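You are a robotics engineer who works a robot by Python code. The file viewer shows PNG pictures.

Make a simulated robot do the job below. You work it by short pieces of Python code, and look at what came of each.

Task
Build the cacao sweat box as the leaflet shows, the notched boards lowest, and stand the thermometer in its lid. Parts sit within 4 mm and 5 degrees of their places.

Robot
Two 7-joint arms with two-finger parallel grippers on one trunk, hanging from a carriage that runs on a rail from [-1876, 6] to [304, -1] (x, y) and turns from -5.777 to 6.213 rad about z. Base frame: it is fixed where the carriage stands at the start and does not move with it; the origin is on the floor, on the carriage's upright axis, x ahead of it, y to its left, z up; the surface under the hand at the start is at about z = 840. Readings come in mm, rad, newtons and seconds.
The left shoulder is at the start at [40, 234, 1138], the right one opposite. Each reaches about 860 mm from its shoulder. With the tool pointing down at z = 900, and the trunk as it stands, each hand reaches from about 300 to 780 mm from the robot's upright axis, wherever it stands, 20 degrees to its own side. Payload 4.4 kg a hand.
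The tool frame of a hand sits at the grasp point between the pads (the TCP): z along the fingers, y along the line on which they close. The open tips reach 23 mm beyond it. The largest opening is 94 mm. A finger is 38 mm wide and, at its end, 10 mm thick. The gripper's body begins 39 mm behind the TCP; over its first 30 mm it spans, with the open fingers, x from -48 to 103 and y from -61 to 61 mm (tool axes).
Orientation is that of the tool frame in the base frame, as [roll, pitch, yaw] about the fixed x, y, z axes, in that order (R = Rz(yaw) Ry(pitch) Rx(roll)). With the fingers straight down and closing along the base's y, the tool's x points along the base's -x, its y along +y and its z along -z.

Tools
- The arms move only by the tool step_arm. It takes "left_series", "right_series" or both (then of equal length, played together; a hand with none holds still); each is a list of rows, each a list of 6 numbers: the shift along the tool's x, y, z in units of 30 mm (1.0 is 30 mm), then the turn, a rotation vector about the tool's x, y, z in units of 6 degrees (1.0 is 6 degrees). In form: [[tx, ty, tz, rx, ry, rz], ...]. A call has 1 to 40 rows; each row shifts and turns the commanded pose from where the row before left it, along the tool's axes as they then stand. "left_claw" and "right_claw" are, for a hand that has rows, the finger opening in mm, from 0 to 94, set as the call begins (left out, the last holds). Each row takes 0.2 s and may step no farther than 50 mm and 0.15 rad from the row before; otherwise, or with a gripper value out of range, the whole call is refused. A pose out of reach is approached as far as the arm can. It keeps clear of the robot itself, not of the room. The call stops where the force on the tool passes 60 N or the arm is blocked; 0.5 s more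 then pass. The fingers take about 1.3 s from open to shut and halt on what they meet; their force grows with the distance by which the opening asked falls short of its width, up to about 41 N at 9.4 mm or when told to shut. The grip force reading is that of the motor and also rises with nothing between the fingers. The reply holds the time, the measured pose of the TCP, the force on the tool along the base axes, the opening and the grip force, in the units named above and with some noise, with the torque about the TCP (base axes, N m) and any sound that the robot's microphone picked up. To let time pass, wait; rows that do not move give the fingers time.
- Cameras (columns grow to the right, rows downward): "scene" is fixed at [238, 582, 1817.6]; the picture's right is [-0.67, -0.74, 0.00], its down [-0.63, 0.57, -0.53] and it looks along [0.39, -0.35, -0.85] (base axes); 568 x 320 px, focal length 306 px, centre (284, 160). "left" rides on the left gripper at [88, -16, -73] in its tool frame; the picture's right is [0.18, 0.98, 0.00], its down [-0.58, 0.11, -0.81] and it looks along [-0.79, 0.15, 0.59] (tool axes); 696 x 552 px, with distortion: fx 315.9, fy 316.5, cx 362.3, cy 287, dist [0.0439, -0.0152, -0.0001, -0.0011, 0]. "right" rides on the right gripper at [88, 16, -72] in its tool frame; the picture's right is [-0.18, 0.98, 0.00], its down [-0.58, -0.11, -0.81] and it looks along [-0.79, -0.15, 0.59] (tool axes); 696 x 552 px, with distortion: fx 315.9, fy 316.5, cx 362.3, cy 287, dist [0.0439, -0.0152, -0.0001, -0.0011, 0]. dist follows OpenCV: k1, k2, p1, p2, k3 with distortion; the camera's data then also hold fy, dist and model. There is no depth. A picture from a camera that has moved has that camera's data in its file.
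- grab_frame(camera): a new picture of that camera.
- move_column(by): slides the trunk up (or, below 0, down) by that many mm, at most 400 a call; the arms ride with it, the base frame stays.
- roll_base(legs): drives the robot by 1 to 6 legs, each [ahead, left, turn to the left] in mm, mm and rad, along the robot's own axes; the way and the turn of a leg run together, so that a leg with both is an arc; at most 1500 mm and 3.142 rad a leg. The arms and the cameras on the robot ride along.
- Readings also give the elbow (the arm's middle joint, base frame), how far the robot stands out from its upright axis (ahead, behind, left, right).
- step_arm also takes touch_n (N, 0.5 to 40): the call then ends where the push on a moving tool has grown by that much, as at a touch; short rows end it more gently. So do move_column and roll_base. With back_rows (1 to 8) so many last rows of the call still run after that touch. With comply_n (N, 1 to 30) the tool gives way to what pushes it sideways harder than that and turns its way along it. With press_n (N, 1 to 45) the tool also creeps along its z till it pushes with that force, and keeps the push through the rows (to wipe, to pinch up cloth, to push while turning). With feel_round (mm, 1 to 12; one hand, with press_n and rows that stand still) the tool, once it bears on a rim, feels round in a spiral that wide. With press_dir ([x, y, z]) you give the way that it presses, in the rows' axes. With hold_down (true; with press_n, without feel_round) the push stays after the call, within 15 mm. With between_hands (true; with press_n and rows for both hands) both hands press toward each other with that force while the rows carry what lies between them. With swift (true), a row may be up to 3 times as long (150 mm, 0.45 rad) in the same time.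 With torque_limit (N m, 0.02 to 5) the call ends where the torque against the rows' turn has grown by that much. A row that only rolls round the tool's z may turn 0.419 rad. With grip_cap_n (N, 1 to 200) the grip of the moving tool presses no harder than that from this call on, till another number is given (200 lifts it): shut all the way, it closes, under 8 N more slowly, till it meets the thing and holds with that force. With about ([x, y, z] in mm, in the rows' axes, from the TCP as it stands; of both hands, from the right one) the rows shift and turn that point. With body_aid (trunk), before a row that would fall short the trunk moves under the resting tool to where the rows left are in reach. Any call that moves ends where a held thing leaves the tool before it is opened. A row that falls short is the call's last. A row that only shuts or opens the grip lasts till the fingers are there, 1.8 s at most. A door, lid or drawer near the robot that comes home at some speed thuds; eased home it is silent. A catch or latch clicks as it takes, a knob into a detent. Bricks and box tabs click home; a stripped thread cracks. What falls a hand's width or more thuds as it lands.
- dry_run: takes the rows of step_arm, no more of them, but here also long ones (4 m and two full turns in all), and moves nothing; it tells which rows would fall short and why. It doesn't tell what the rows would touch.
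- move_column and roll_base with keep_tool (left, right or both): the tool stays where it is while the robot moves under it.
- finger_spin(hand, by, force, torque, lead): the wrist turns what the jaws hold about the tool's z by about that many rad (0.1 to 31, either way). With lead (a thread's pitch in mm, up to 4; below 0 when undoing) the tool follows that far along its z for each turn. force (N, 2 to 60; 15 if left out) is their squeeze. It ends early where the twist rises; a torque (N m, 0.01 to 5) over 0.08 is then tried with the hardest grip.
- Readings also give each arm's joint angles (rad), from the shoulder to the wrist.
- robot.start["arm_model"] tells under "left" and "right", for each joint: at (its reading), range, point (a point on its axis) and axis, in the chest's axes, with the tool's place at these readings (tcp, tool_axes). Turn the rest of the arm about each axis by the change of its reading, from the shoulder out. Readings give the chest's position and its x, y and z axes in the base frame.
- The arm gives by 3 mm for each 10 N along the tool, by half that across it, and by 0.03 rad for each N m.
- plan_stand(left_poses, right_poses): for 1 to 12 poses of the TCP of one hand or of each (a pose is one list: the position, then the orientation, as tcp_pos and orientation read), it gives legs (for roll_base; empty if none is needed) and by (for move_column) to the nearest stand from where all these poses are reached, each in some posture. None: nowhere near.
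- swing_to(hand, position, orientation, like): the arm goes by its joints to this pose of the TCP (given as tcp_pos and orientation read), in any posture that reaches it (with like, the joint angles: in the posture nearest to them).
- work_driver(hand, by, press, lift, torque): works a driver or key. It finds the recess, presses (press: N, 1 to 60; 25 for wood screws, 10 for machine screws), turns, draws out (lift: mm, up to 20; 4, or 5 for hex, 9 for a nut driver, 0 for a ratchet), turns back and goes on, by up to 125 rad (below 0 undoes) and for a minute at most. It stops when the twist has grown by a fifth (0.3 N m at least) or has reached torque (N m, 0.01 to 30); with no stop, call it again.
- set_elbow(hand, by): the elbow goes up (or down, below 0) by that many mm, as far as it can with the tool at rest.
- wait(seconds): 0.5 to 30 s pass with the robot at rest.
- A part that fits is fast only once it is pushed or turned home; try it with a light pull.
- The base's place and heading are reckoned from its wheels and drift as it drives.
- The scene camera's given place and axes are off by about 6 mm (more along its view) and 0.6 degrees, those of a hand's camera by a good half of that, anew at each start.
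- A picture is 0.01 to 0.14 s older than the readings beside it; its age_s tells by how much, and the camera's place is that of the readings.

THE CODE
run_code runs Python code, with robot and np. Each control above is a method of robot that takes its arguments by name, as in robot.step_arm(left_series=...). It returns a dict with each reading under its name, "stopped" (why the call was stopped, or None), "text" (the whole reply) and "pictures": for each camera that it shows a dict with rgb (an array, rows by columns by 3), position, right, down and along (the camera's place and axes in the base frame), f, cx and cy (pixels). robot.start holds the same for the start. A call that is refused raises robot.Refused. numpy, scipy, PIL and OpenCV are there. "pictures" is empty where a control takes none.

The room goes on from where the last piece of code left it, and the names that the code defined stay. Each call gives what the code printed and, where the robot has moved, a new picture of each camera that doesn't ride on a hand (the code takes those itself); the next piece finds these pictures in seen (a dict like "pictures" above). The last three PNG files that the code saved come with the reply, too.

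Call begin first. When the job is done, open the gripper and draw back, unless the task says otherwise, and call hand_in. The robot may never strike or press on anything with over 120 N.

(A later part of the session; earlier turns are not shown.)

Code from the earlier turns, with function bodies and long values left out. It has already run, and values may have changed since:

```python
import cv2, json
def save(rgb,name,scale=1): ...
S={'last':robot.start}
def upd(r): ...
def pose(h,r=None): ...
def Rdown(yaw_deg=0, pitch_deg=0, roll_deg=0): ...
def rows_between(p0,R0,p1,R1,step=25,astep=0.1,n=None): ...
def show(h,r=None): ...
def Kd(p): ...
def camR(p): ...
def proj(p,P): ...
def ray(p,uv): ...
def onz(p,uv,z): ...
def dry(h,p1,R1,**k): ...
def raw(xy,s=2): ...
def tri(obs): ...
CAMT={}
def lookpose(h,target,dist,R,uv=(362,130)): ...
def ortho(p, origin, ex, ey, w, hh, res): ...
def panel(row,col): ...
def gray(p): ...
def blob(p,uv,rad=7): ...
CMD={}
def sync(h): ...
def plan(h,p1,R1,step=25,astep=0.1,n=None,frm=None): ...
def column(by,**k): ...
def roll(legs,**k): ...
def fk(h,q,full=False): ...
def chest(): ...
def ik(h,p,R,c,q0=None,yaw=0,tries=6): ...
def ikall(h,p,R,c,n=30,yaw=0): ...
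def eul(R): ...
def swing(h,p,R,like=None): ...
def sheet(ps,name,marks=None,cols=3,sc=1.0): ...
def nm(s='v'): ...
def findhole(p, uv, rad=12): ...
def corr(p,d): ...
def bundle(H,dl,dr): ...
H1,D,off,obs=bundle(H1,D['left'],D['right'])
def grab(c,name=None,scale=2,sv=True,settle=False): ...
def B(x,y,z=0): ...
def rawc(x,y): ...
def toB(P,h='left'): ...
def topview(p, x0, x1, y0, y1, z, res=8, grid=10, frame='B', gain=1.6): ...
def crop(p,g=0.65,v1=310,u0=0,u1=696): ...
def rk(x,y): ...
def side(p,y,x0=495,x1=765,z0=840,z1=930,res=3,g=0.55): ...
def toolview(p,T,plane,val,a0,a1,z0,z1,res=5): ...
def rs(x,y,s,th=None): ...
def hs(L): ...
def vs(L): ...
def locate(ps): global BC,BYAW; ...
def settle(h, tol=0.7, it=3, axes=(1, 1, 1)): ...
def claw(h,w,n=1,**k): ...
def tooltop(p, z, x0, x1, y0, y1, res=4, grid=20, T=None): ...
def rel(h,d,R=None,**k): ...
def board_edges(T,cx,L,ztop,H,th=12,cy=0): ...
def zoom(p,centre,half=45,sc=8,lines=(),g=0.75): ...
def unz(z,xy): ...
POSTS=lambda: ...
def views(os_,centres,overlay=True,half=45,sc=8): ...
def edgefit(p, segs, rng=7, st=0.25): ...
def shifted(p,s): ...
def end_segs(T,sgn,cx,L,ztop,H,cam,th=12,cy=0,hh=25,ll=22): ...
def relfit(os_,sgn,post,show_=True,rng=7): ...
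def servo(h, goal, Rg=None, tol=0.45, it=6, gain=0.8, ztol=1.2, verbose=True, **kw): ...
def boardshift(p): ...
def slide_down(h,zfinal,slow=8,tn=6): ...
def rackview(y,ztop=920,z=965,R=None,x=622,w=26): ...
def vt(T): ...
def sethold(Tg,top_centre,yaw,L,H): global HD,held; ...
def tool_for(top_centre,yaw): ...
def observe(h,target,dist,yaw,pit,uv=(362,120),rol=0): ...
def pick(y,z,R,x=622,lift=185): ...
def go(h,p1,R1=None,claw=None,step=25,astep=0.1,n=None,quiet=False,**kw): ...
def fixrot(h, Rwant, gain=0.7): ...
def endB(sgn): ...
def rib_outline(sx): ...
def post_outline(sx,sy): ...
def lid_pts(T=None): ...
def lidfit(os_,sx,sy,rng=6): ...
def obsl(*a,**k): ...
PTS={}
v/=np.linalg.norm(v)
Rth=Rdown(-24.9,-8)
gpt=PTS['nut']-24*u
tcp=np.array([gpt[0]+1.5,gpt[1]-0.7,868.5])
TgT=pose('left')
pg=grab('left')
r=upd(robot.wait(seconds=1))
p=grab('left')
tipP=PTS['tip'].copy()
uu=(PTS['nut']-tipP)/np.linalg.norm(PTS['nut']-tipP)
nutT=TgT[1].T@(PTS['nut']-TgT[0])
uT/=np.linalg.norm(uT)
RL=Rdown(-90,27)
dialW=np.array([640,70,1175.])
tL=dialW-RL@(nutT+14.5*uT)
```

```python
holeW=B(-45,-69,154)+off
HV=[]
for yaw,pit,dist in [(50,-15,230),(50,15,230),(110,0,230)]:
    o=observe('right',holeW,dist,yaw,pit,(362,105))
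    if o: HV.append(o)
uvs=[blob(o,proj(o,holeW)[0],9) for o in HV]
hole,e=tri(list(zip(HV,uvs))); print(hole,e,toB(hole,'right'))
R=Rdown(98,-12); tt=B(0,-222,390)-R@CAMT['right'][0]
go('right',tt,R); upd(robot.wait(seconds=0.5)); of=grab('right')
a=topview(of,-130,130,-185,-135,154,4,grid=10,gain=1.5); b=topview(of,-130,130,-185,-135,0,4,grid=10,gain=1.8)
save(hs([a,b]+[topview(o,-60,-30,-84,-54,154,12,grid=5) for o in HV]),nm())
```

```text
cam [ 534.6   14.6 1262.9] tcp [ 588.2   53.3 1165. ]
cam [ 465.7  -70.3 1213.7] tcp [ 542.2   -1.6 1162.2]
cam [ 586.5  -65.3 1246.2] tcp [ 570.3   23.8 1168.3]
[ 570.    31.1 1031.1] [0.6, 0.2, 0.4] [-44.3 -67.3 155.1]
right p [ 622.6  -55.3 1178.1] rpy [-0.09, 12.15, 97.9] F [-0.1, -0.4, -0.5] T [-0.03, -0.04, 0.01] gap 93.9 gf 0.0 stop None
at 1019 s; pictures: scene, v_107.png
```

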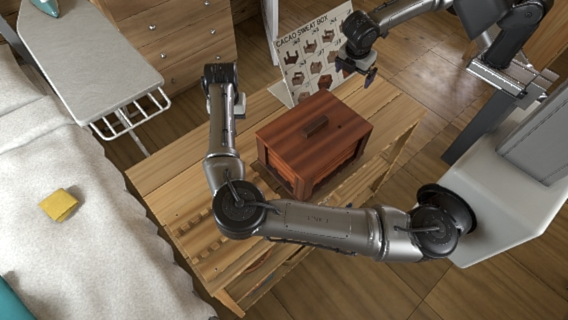

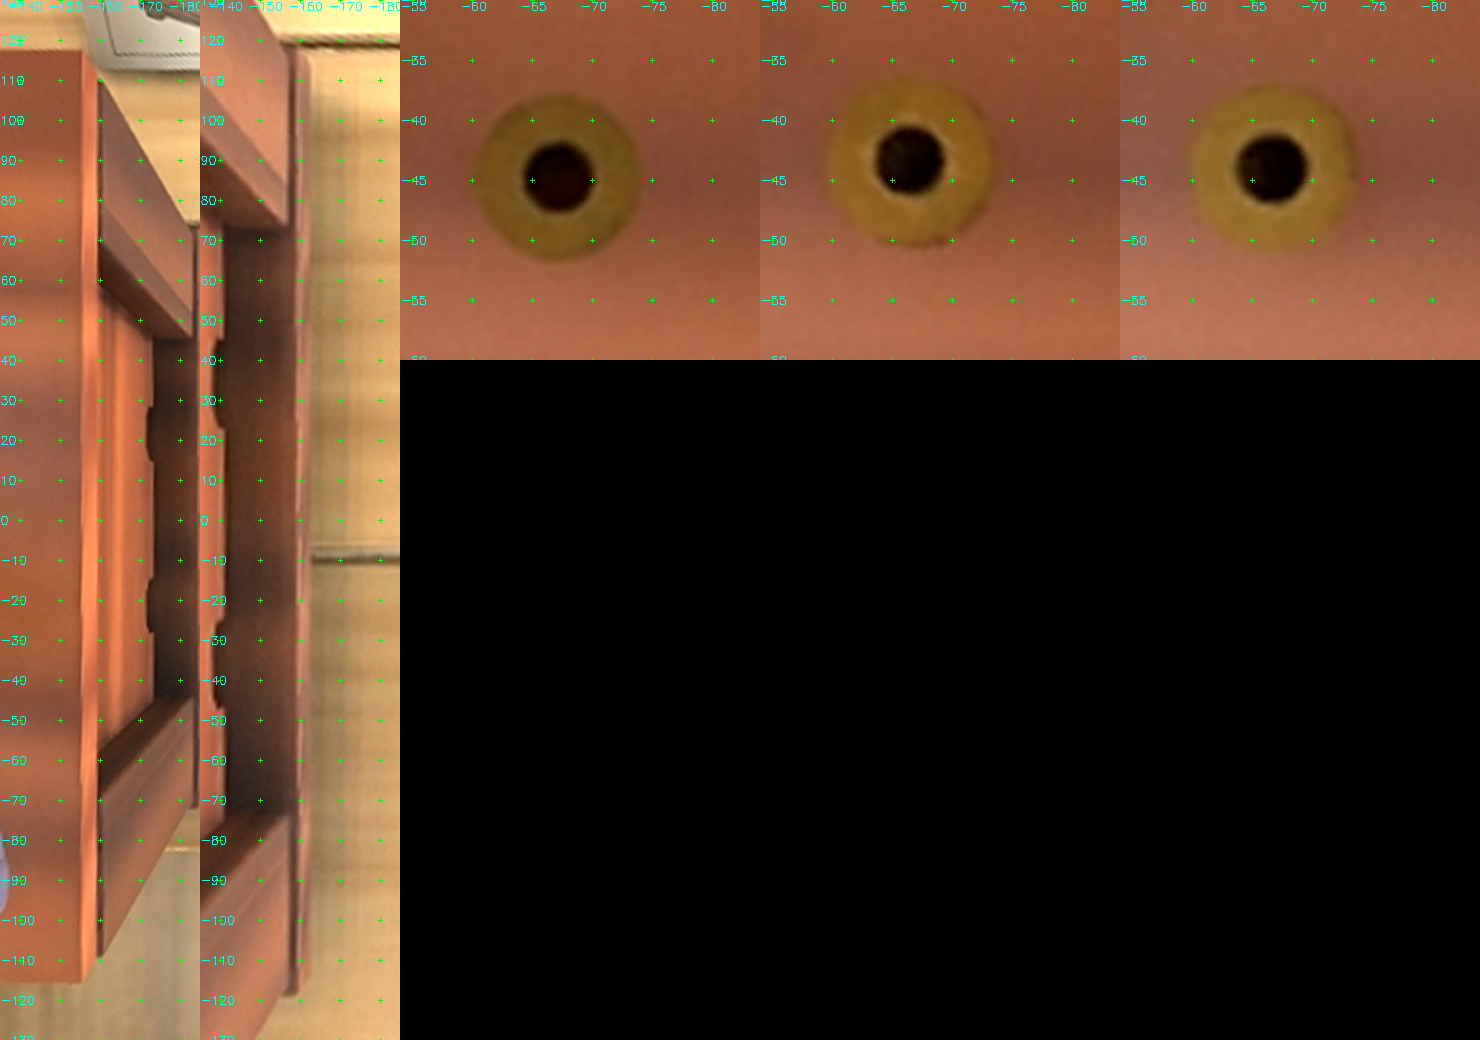

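```python
go('right',[640,-160,1270],Rdown(90,35),quiet=True)
go('left',[680,230,1165],Rdown(-70,15),step=15,astep=0.07,quiet=True)
go('left',tL,RL,step=12,astep=0.07)
def therm_left():
    t,R=pose('left'); return t+R@nutT+off, R@uT
nW,uW=therm_left(); dW=nW+14.5*uW
TV=[]
for yaw,pit,dist in [(92,45,220),(135,35,230),(55,35,230)]:
    o=observe('right',dW-30*uW,dist+20,yaw,pit,(362,150))
    if o: TV.append(o)
    if yaw==135: go('right',[640,-110,1290],Rdown(92,40),quiet=True)
def marks(o,P,half=70,sc=4):
    im,z=zoom(o,P[0]-off*(o['hand']=='right')+(P[2]-P[0])*0.35,half,sc,[],0.8)
    for x,y in (np.array(z[:2])-proj(o,np.array(P))+0.5)*sc-0.5: cv2.drawMarker(im,(int(round(x)),int(round(y))),(0,255,0),cv2.MARKER_CROSS,7,1)
    return im,z
nW,uW=therm_left()
res=[marks(o,[nW+21*uW,nW,nW-108.6*uW]) for o in TV]; save(hs([r[0] for r in res]),nm()); Z=[r[1] for r in res]
```

```text
left p [ 639.9  101.2 1159. ] rpy [-0.03, -27.04, -89.82] F [0.3, 0.3, -0.7] T [-0.01, -0.01, 0.01] gap 2.8 gf 41.0 stop None
cam [ 629.7 -149.6 1220.9] tcp [ 639.1  -29.5 1226.5]
cam [ 789.2  -91.6 1262.8] tcp [ 716.5    4.3 1250.3]
cam [ 493.3  -86.1 1262.9] tcp [ 570.1    0.5 1250.3]
at 1036 s; pictures: scene, v_108.png
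```

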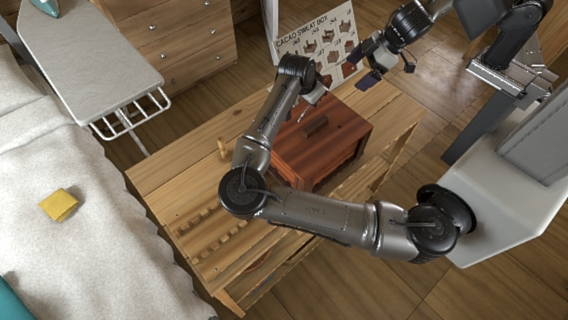

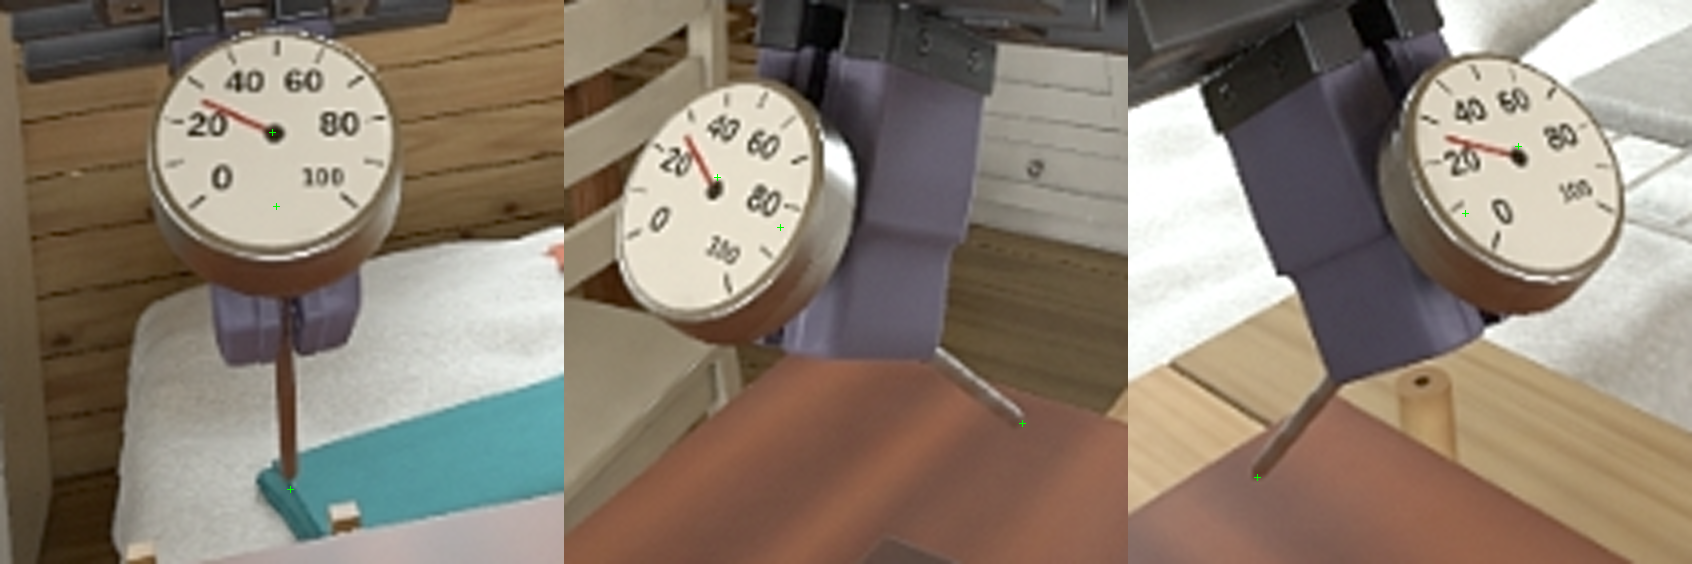

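```python
hubxy=[(275,133),(150,189),(391,157)]; tipxy=[(290,488),(459,423),(129,477)]
hub=tri([(TV[i],unz(Z[i],hubxy[i])) for i in range(3)])
tip=tri([(TV[i],unz(Z[i],tipxy[i])) for i in range(3)])
print(hub,tip)
print(therm_left())
show('left');show('right')
import inspect
```

```text
(array([ 641.7,   63.5, 1179.9]), [1.1, 0.7, 0.6]) (array([ 641.5,  156.1, 1089.3]), [0.1, 0.1, 0.1])
(array([ 641.7,   79. , 1166.2]), array([ 0. , -0.7,  0.7]))
left p [ 640.5  101.5 1159.7] rpy [-0.03, -27.04, -89.82] F [-0.7, -0.3, -0.6] T [0.02, 0.02, 0.01] gap 2.8 gf 41.2 stop None
right p [ 573.8   -0.9 1251.4] rpy [-0.21, -35.18, 54.87] F [-0.8, 0.7, 0.3] T [0.02, 0.0, -0.01] gap 93.9 gf 0.0 stop None
at 1036 s; pictures: none, as the robot has not moved
```

```python
HUB=hub[0]; TIP=tip[0]; U=(HUB-TIP)/np.linalg.norm(HUB-TIP); print(U,np.linalg.norm(HUB-TIP))
RH=Rdown(90,45.5)
print(RH[:,2])
G=HUB+7*U
pre=G+110*U
dry('right',pre,RH)
go('right',pre,RH,claw=62)
dry('right',G,RH)
go('right',G+55*U,RH)
upd(robot.wait(seconds=0.5))
o=grab('right'); ol=grab('left')
im,z=marks(o,[HUB,HUB-21*U,TIP],half=100,sc=4)
save(hs([im]),nm(),1)
save(hs([o['rgb'][::-1,::-1],ol['rgb'][::-1,::-1]]),nm(),1)
```

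```text
[ 0.  -0.7  0.7] 129.57802893934718
[ 0.   0.7 -0.7]
every row is in reach
right p [ 643.9  -20.4 1262.8] rpy [0.02, -45.61, 89.99] F [0.4, 0.0, 0.1] T [-0.01, -0.02, -0.03] gap 62.1 gf 0.1 stop None
every row is in reach
right p [ 644.8   20.4 1225.1] rpy [0.09, -45.61, 89.99] F [0.9, -0.6, -0.4] T [0.01, -0.01, 0.0] gap 62.1 gf 0.1 stop None
at 1040 s; pictures: scene, v_109.png, v_110.png
```

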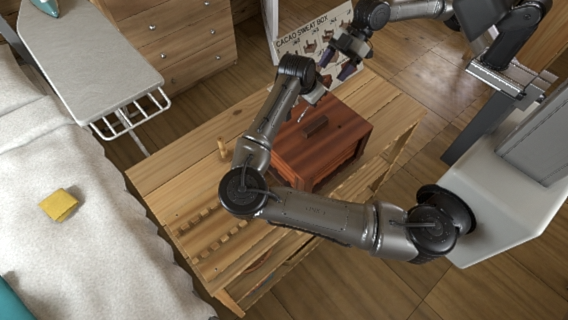

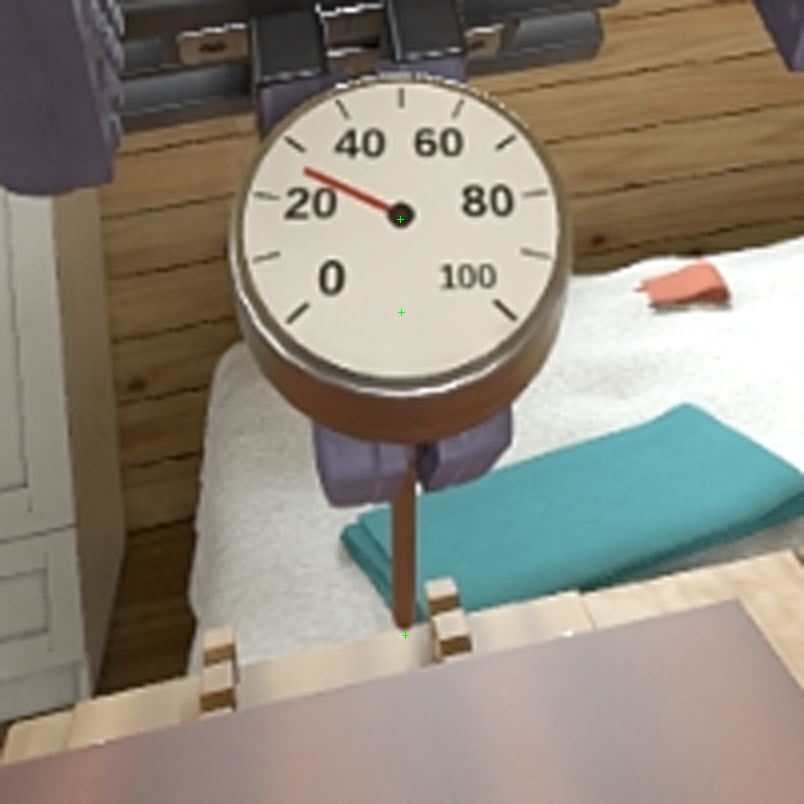

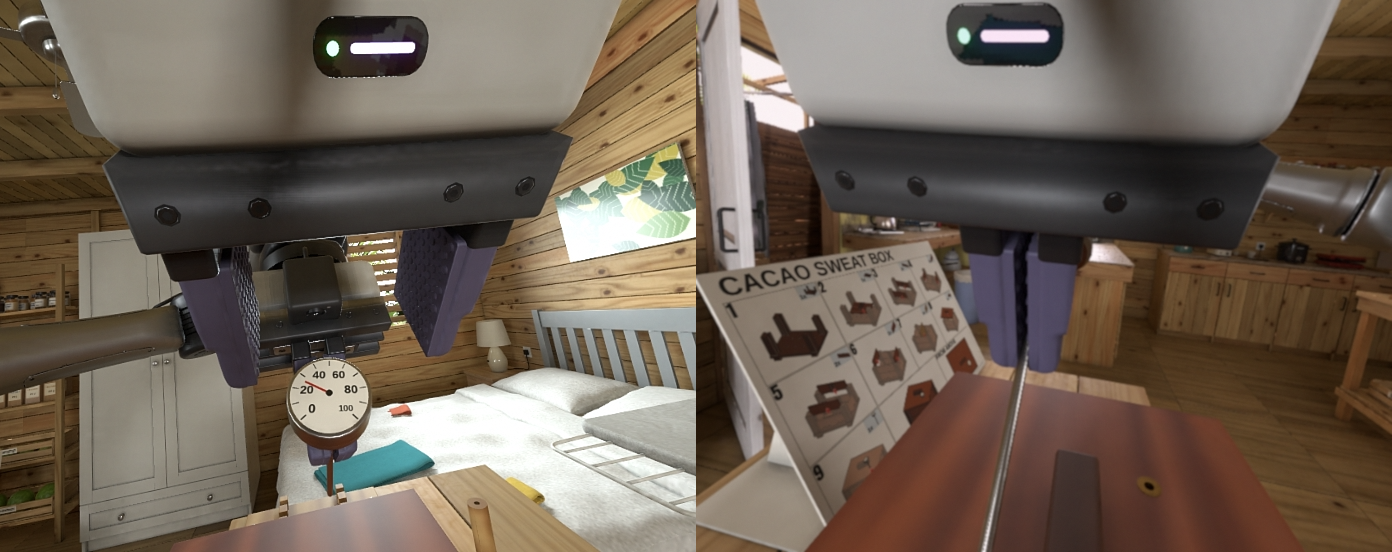

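```python
def meas(h,n=3):
    P=[]
    for i in range(n):
        upd(robot.wait(seconds=0.5)); P.append(pose(h)[0])
    return np.mean(P,0)
m=meas('right'); print(m,CMD['right'][0])
err=m-CMD['right'][0]
go('right',G+28*U-err,RH)
m=meas('right'); print(m,G+28*U, m-(G+28*U))
o=grab('right')
im,z=marks(o,[HUB,HUB-21*U,TIP],half=130,sc=3)
save(hs([im]),nm(),1)
```

```text
[ 644.9   20.2 1225.4] [ 641.8   19.1 1223.2]
right p [ 642.    38.  1203.9] rpy [0.02, -45.61, 89.99] F [0.2, -0.3, 0.3] T [-0.01, 0.02, 0.0] gap 62.1 gf 0.1 stop None
[ 642.1   37.8 1204.1] [ 641.8   38.4 1204.4] [ 0.3 -0.6 -0.3]
at 1044 s; pictures: scene, v_111.png
```

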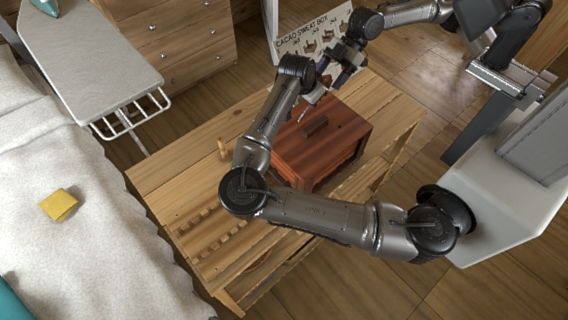

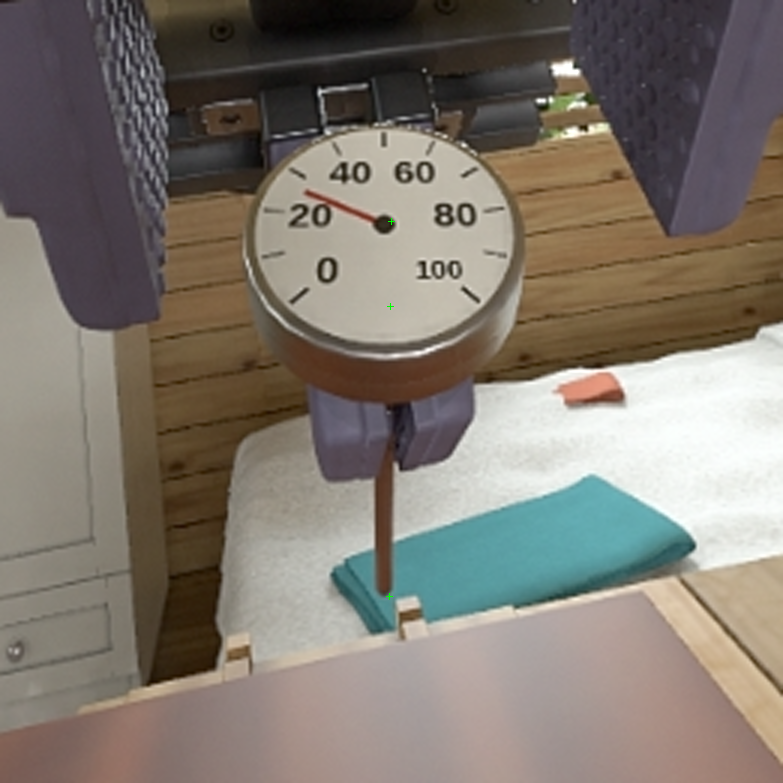

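```python
r=go('right',G-err+np.array([-0.9,0.5,0.3]),RH,touch_n=3)
m=meas('right',2); print(m,G,m-G)
o=grab('right')
im,z=marks(o,[HUB,HUB-21*U,TIP],half=130,sc=3)
save(hs([im]),nm(),1)
show('left')
```

```text
right p [ 640.3   56.9 1183.8] rpy [0.02, -45.61, 89.99] F [-0.3, -0.5, -0.7] T [-0.01, 0.0, 0.03] gap 62.1 gf 0.1 stop None
[ 640.2   56.8 1184. ] [ 641.7   58.5 1184.8] [-1.5 -1.6 -0.8]
left p [ 640.6  101.5 1159.7] rpy [-0.03, -27.04, -89.82] F [0.4, 0.4, -0.1] T [0.01, -0.01, -0.04] gap 2.8 gf 40.8 stop None
at 1046 s; pictures: scene, v_112.png
```

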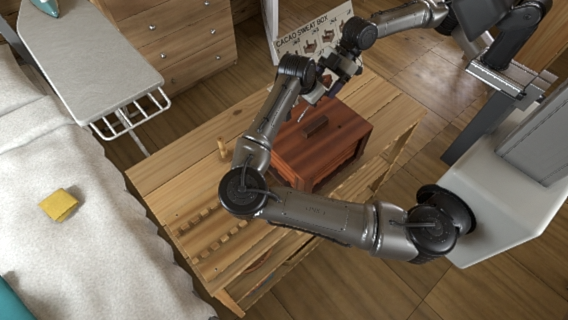

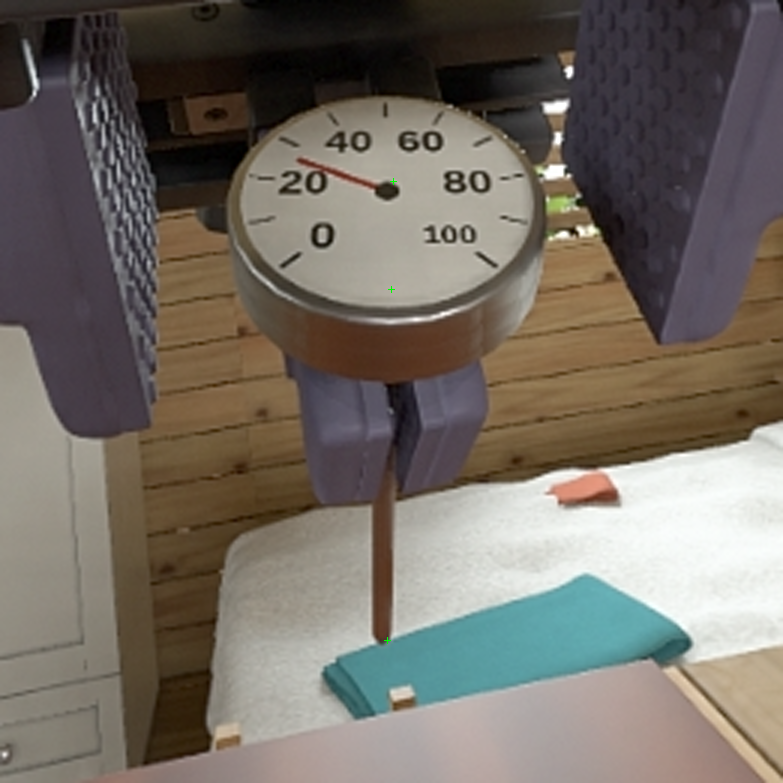

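```python
claw('right',48,n=3)
claw('right',0,n=8,grip_cap_n=22)
upd(robot.wait(seconds=0.8)); show('left'); show('right')
o=grab('right')
im,z=marks(o,[HUB,HUB-21*U,TIP],half=130,sc=3)
save(hs([im]),nm(),1)
```

```text
right p [ 640.3   56.8 1184. ] rpy [0.02, -45.61, 89.99] F [-0.7, 0.9, 0.1] T [0.01, -0.03, -0.03] gap 48.1 gf 0.0 stop None
right p [ 640.4   56.8 1183.9] rpy [0.02, -45.61, 89.99] F [0.5, -0.8, -0.1] T [0.03, 0.01, -0.04] gap 40.6 gf 20.3 stop None
left p [ 640.5  101.5 1159.7] rpy [-0.03, -27.04, -89.82] F [-0.3, -0.1, 0.0] T [0.01, 0.0, 0.0] gap 2.8 gf 40.8 stop None
right p [ 640.4   56.8 1183.9] rpy [0.02, -45.61, 89.99] F [0.6, -0.3, -0.5] T [0.04, -0.02, -0.05] gap 40.6 gf 20.1 stop None
at 1051 s; pictures: scene, v_113.png
```

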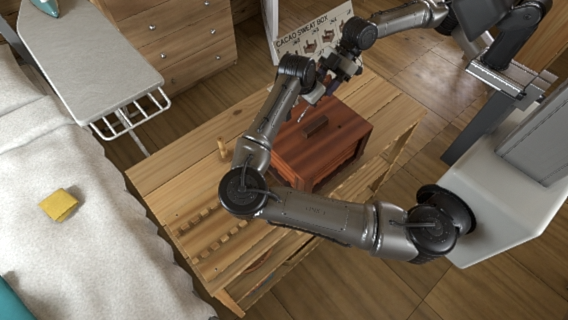

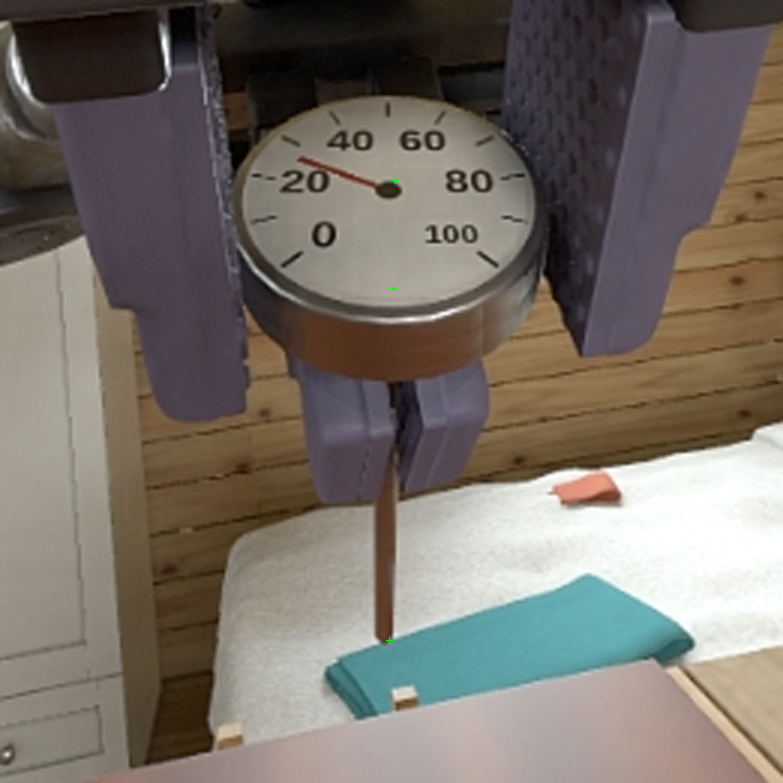

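```python
claw('left',14,n=5)
o=grab('right')
im,z=marks(o,[HUB,HUB-21*U,TIP],half=130,sc=3)
r=rel('left',np.array([0,0.9,0.43])*70,touch_n=3)
o2=grab('right')
im2,z=marks(o2,[HUB,HUB-21*U,TIP],half=130,sc=3)
save(hs([im,im2]),nm(),1)
show('right')
```

```text
left p [ 640.5  101.5 1159.7] rpy [-0.03, -27.04, -89.82] F [1.0, -0.3, -0.2] T [-0.02, 0.04, -0.02] gap 14.3 gf 0.0 stop None
left p [ 641.2  166.5 1191.3] rpy [-0.02, -27.1, -89.64] F [0.8, -0.4, -0.6] T [-0.02, -0.01, -0.01] gap 14.3 gf 0.1 stop None
right p [ 640.3   57.  1183.8] rpy [0.02, -45.61, 89.99] F [1.1, 0.7, 0.5] T [-0.04, 0.02, -0.01] gap 40.6 gf 20.0 stop None
at 1055 s; pictures: scene, v_114.png
```

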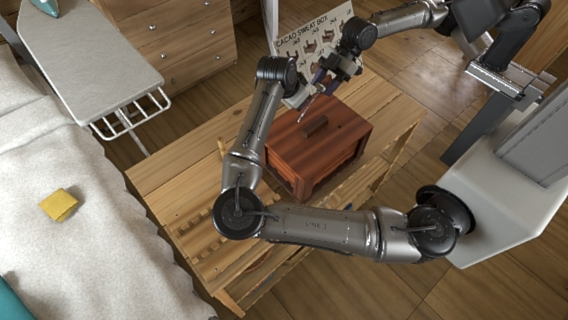

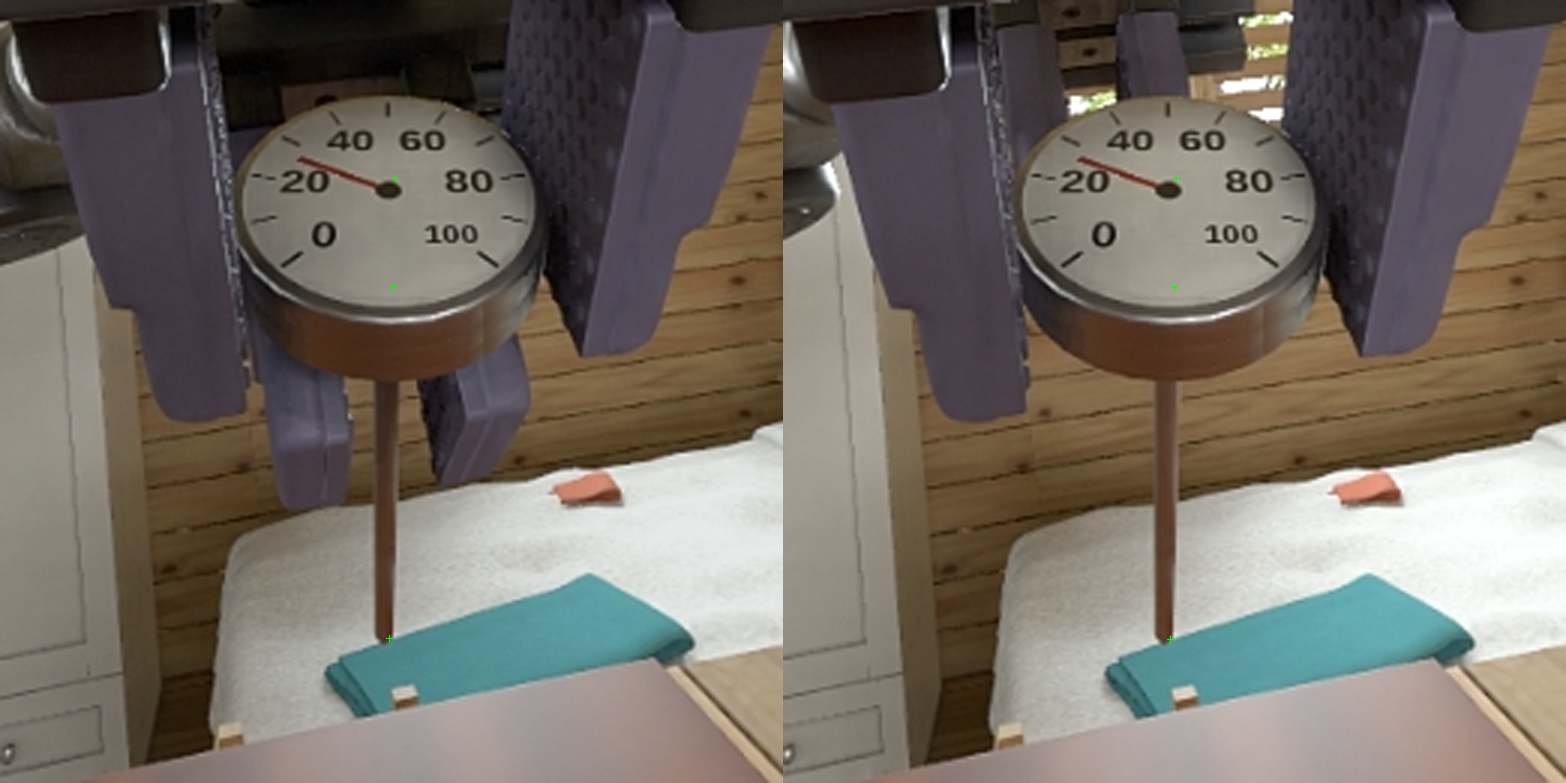

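```python
def in_tool(o,uv,zt):
    t,R=o['tool']; c=R.T@(np.array(o['position'])-t); v=R.T@ray(o,uv)[0]
    return c+v*(zt-c[2])/v[2]
t,R=o2['tool']; print('model hub',R.T@(HUB-t),'tip',R.T@(TIP-t))
uvH=unz(z,(385,190)); uvT=unz(z,(381,643))
for zt in (-7.5,-6.5,-5.5): print(in_tool(o2,uvH,zt),in_tool(o2,uvT,zt+129.5))
rel('left',(0,130,30))
HOLE=np.array([570.0,31.1,1031.1])
for yaw in (0,15,30):
    print(yaw); 
    rows=plan('right',HOLE+[0,0,170],Rdown(yaw,0))+[[0,0,1,0,0,0]]*4+[[0,0,0.75,0,0,0]]
    print(robot.dry_run(right_series=rows)['text'])
print(np.round(S['last']['right']['joints'],2) if 'right' in S['last'] and 'joints' in S['last']['right'] else S['last'].keys())
```

```text
model hub [-1.7 -1.4  7.3] tip [ -1.8  -1.3 136.9]
[15.6  3.  -7.5] [  4.9   1.2 122. ]
[14.6  2.8 -6.5] [  4.5   1.1 123. ]
[13.5  2.6 -5.5] [  4.1   1.1 124. ]
left p [ 640.9  296.1 1219.5] rpy [0.09, -27.1, -89.7] F [0.8, -0.3, -0.3] T [0.01, -0.01, 0.0] gap 14.3 gf 0.1 stop None
0
every row is in reach
15
every row is in reach
30
every row is in reach
dict_keys(['stopped', 'text', 'time_s', 'left_tcp_pos', 'left_orientation', 'left_wrist_force', 'left_torque', 'left_finger_gap', 'left_grip_force', 'left_joint angles', 'left_elbow', 'right_tcp_pos', 'right_orientation', 'right_wrist_force', 'right_torque', 'right_finger_gap', 'right_grip_force', 'right_joint angles', 'right_elbow', "left joints allow a turn about the tool's z of", 'trunk travel left (down, up)', 'robot x, y, heading', 'stands out', 'chest position', 'chest axes', 'pictures'])
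at 1057 s; pictures: scene
```

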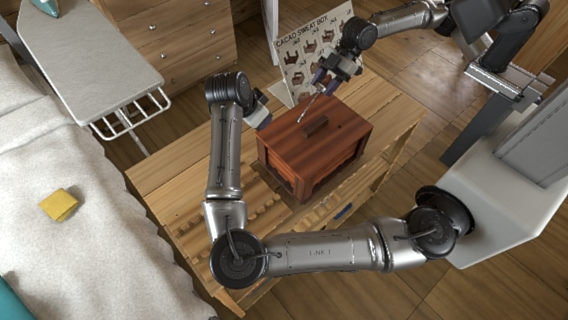

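```python
for zt in (6.3,7.3,8.3): print(in_tool(o2,uvH,zt),in_tool(o2,uvT,zt+129.5))
RV=Rdown(0,0)
rel('right',(0,-10,35))
go('right',HOLE+[0,0,190],RV,step=15,astep=0.07)
print(np.round(S['last']['right_joint angles'],2), S['last']['right_elbow'],S['last']['chest position'])
upd(robot.wait(seconds=0.5))
o=grab('right')
save(o['rgb'][::-1,::-1],nm(),2)
```

```text
[1.3 0.2 6.3] [ -0.8   0.1 135.8]
[0.3 0.  7.3] [ -1.2   0.  136.8]
[-0.7 -0.2  8.3] [ -1.7  -0.1 137.8]
right p [ 641.7   46.1 1218.2] rpy [0.02, -45.61, 89.99] F [0.4, -0.1, -0.5] T [-0.01, -0.02, 0.0] gap 40.6 gf 20.0 stop None
right p [ 572.1   32.  1222. ] rpy [0.15, -0.46, 0.09] F [-0.8, 0.1, 0.2] T [0.0, -0.01, -0.01] gap 40.6 gf 20.4 stop None
[ 2.3  0.2 -2.   1.8  2.3 -1.3  1.3] [467.4, -268.2, 1458.8] [151.6, -1.4, 1210.3]
at 1064 s; pictures: scene, v_115.png
```

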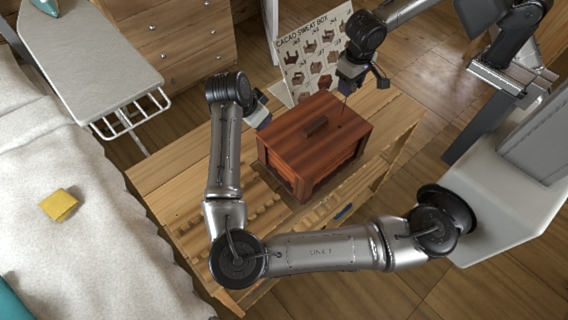

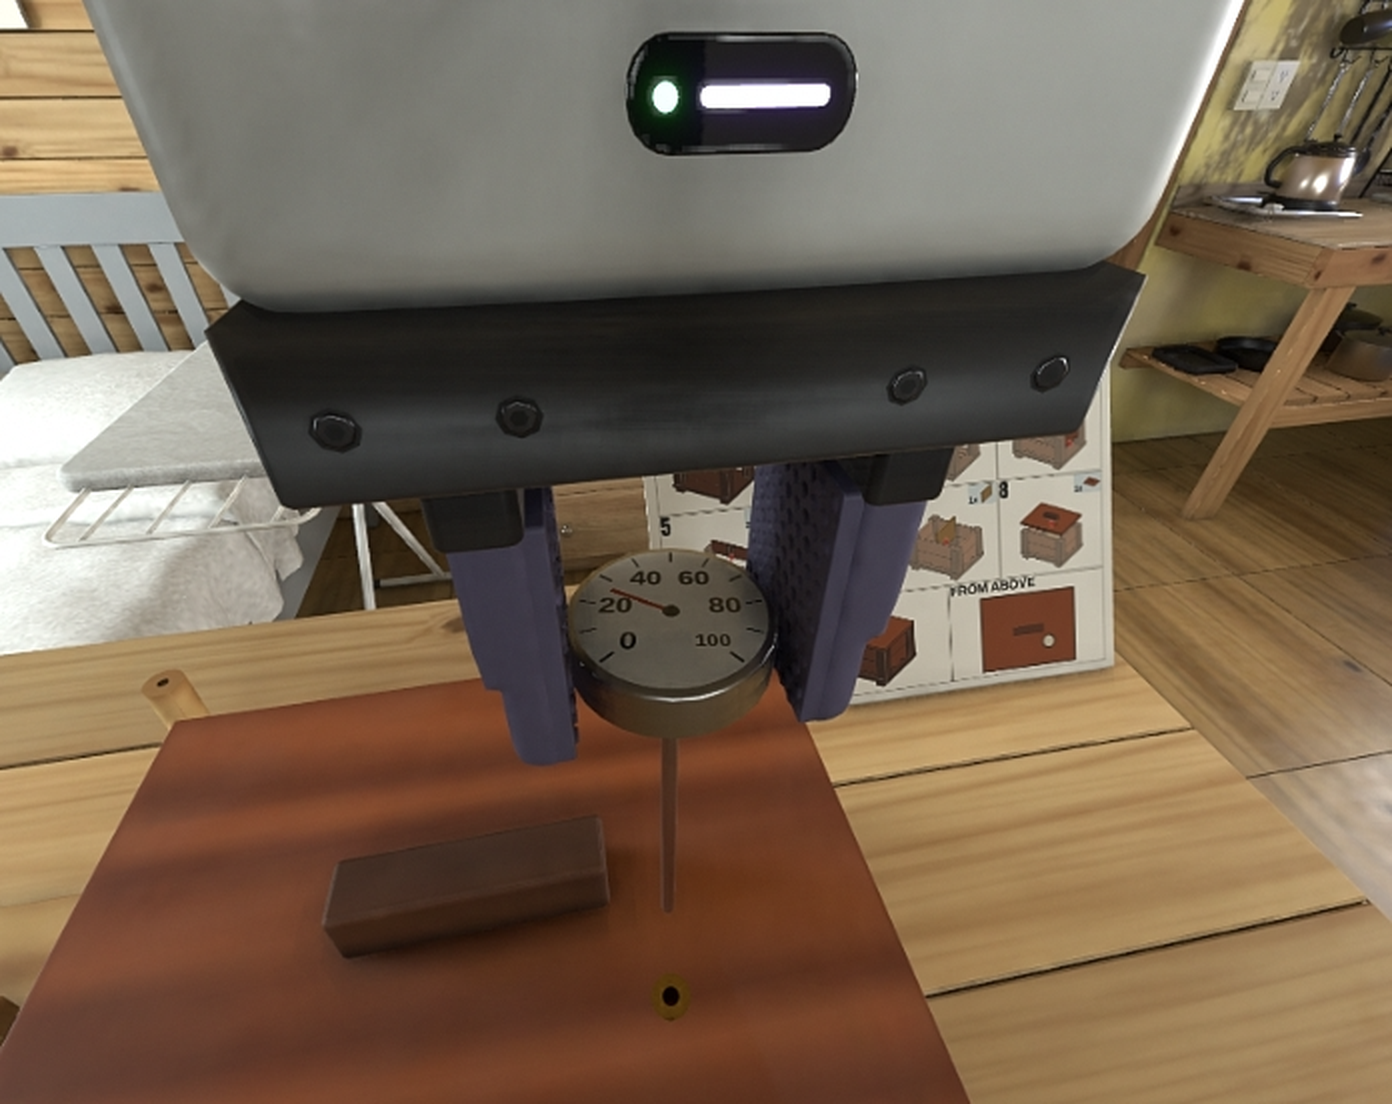

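```python
tipT=np.array([-1.2,0,136.8]); hubT=np.array([0.3,0,7.3])
RLv=Rdown(-90,27)
dry('left',(560,180,1110),RLv)
go('left',(560,230,1180),RLv); go('left',(560,180,1110),RLv,touch_n=4)
RV=Rdown(0,-1.0)
def tipnow():
    t,R=pose('right'); return t+R@tipT, R@(hubT-tipT)/np.linalg.norm(hubT-tipT)
go('right',CMD['right'][0],RV)
tp,u_=tipnow(); print(tp,np.round(u_,4).tolist())
rel('right',HOLE+[0,0,12]-tp,step=10)
def look2(half=40,sc=9):
    upd(robot.wait(seconds=0.6))
    tp,u_=tipnow(); print('tip model',tp,[round(float(a),4) for a in u_])
    oR=grab('right'); oL=grab('left'); ims=[];zs=[]
    for o in (oR,oL):
        im,z=zoom(o,HOLE+[0,0,8]-off,half,sc,[],0.7)
        for P in (tp,HOLE):
            x,y=(np.array(z[:2])-proj(o,P-off*(o['hand']=='left'))[0]+0.5)*sc-0.5
            cv2.drawMarker(im,(int(round(x)),int(round(y))),(0,255,0),cv2.MARKER_CROSS,7,1)
        ims.append(im); zs.append(z)
    save(hs(ims),nm(),1)
    return oR,oL,zs
oR,oL,zs=look2()
save(oL['rgb'][::-1,::-1],nm(),2)
```

```text
every row is in reach
left p [ 562.5  231.3 1180.2] rpy [0.15, -26.93, -89.82] F [0.1, -0.7, 0.5] T [0.02, 0.02, 0.0] gap 14.3 gf 0.0 stop None
left p [ 562.6  179.9 1111.6] rpy [0.03, -26.93, -89.82] F [0.6, 0.3, -0.6] T [0.02, -0.01, -0.01] gap 14.3 gf 0.1 stop None
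right p [ 571.9   32.8 1221.1] rpy [0.15, 0.97, 0.09] F [0.4, 0.2, -0.6] T [-0.01, -0.02, 0.02] gap 40.6 gf 20.1 stop None
[ 570.8   33.2 1084.3] [0.0054, -0.0026, 1.0]
right p [ 570.8   29.  1179.8] rpy [-0.03, 1.03, 0.03] F [0.5, 0.4, -1.5] T [0.0, 0.0, -0.01] gap 40.6 gf 20.0 stop None
tip model [ 569.8   29.2 1043.5] [0.0054, -0.0016, 1.0]
at 1072 s; pictures: scene, v_116.png, v_117.png
```

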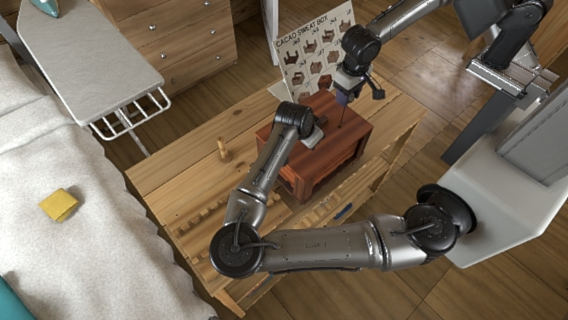

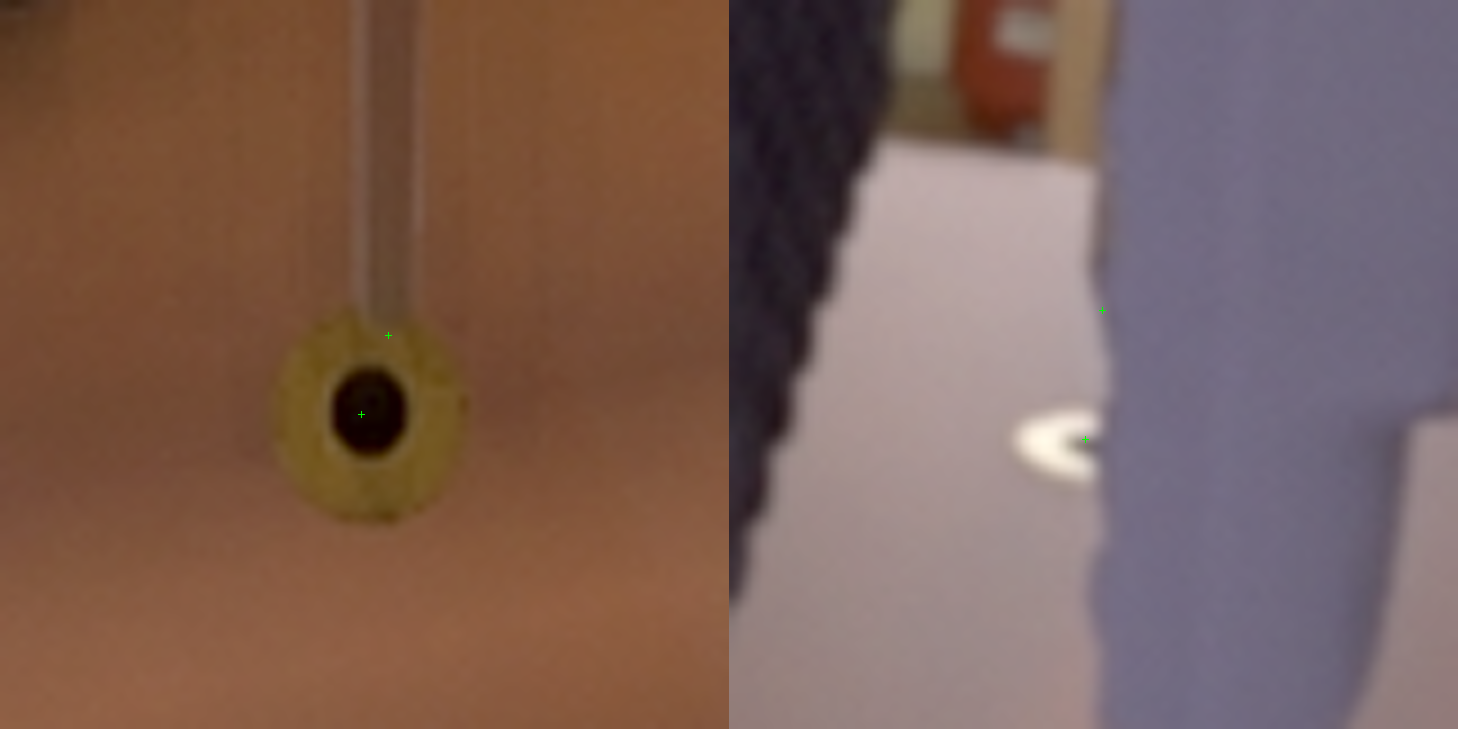

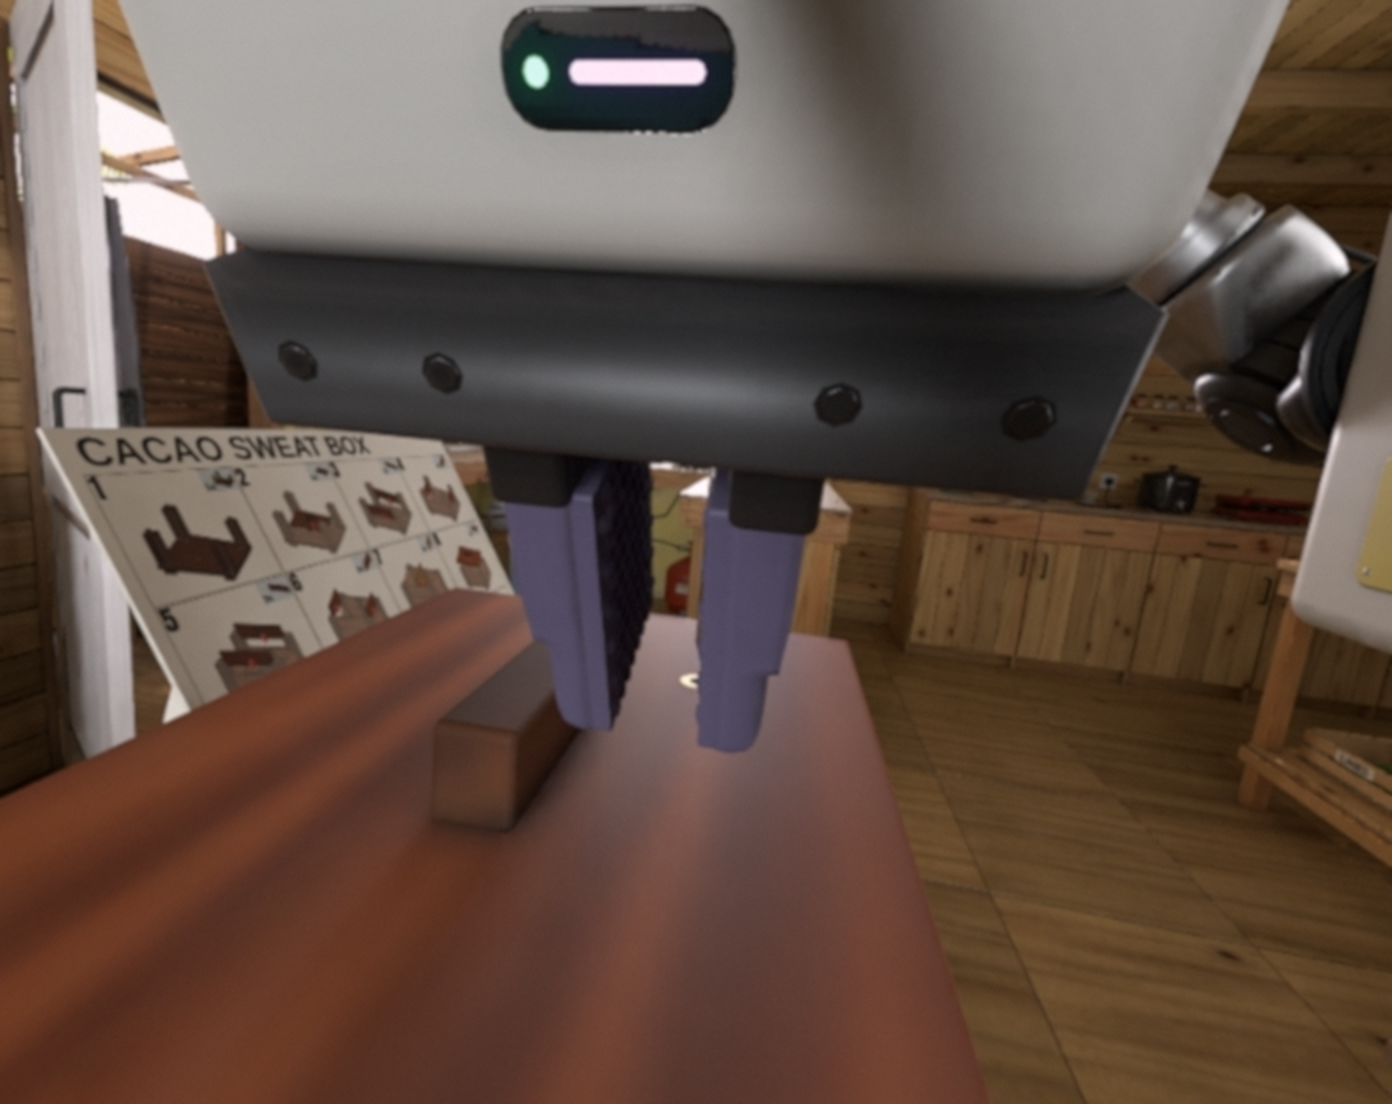

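```python
claw('left',94,n=6)
oR,oL,zs=look2(half=30,sc=12)
```

```text
left p [ 562.6  180.  1111.7] rpy [0.03, -26.93, -89.82] F [0.0, -0.8, -1.0] T [-0.03, 0.0, -0.04] gap 93.3 gf 0.2 stop None
tip model [ 569.8   29.2 1043.3] [0.0054, -0.0016, 1.0]
at 1075 s; pictures: scene, v_118.png
```

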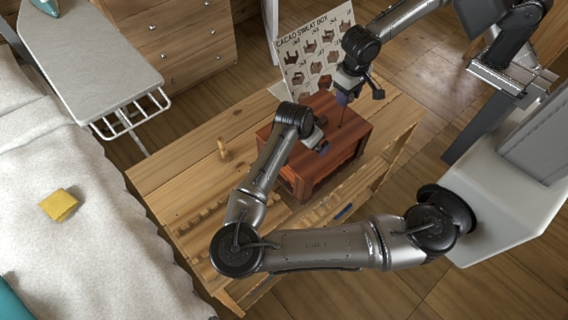

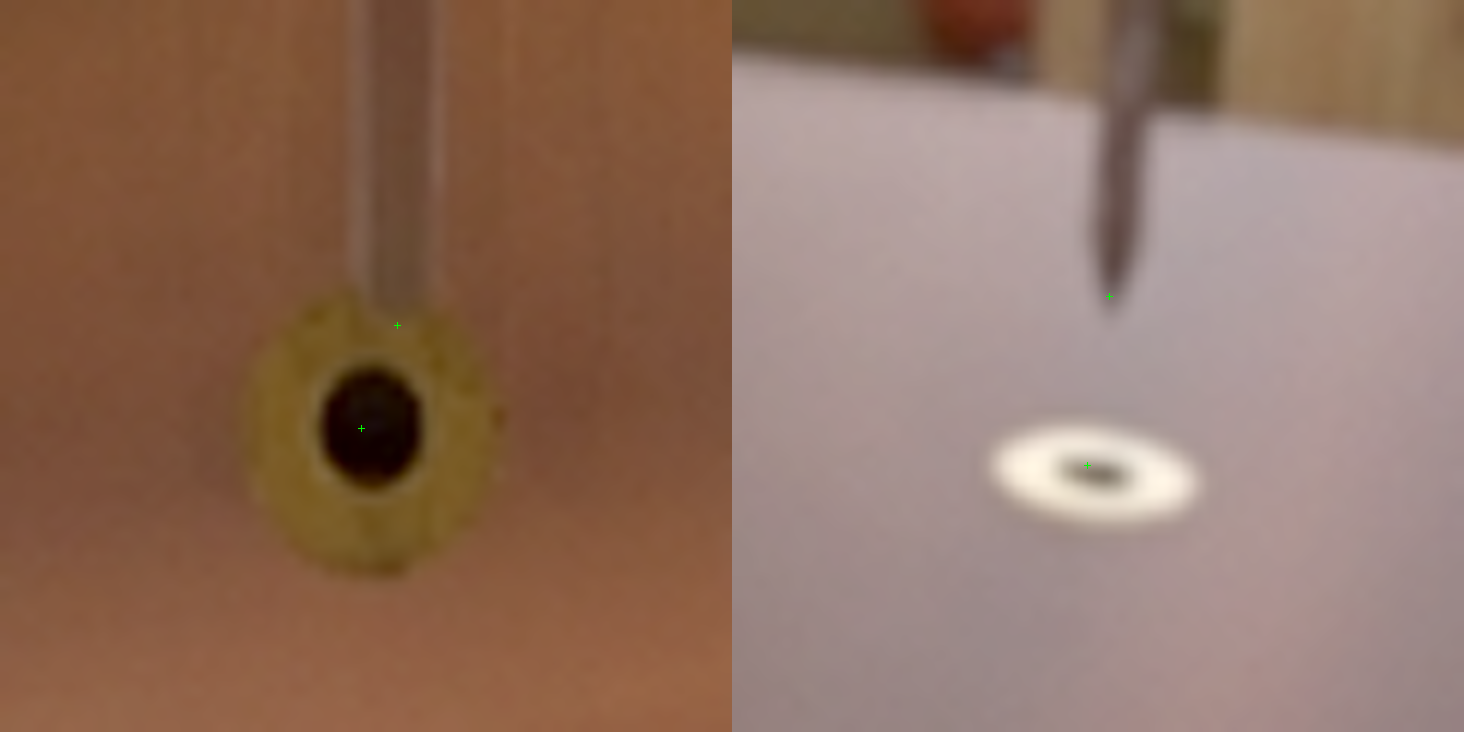

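```python
HOLE=np.array([569.9,30.5,1031.1])
rel('right',(0.2,1.3,-9),step=3,touch_n=2.5)
oR,oL,zs=look2(half=30,sc=12)
```

```text
right p [ 571.3   31.1 1170.9] rpy [0.09, 0.97, 0.09] F [-0.7, 0.1, -0.5] T [-0.02, 0.0, 0.02] gap 40.6 gf 20.0 stop None
tip model [ 570.3   31.3 1034.2] [0.0054, -0.0016, 1.0]
at 1077 s; pictures: scene, v_119.png
```

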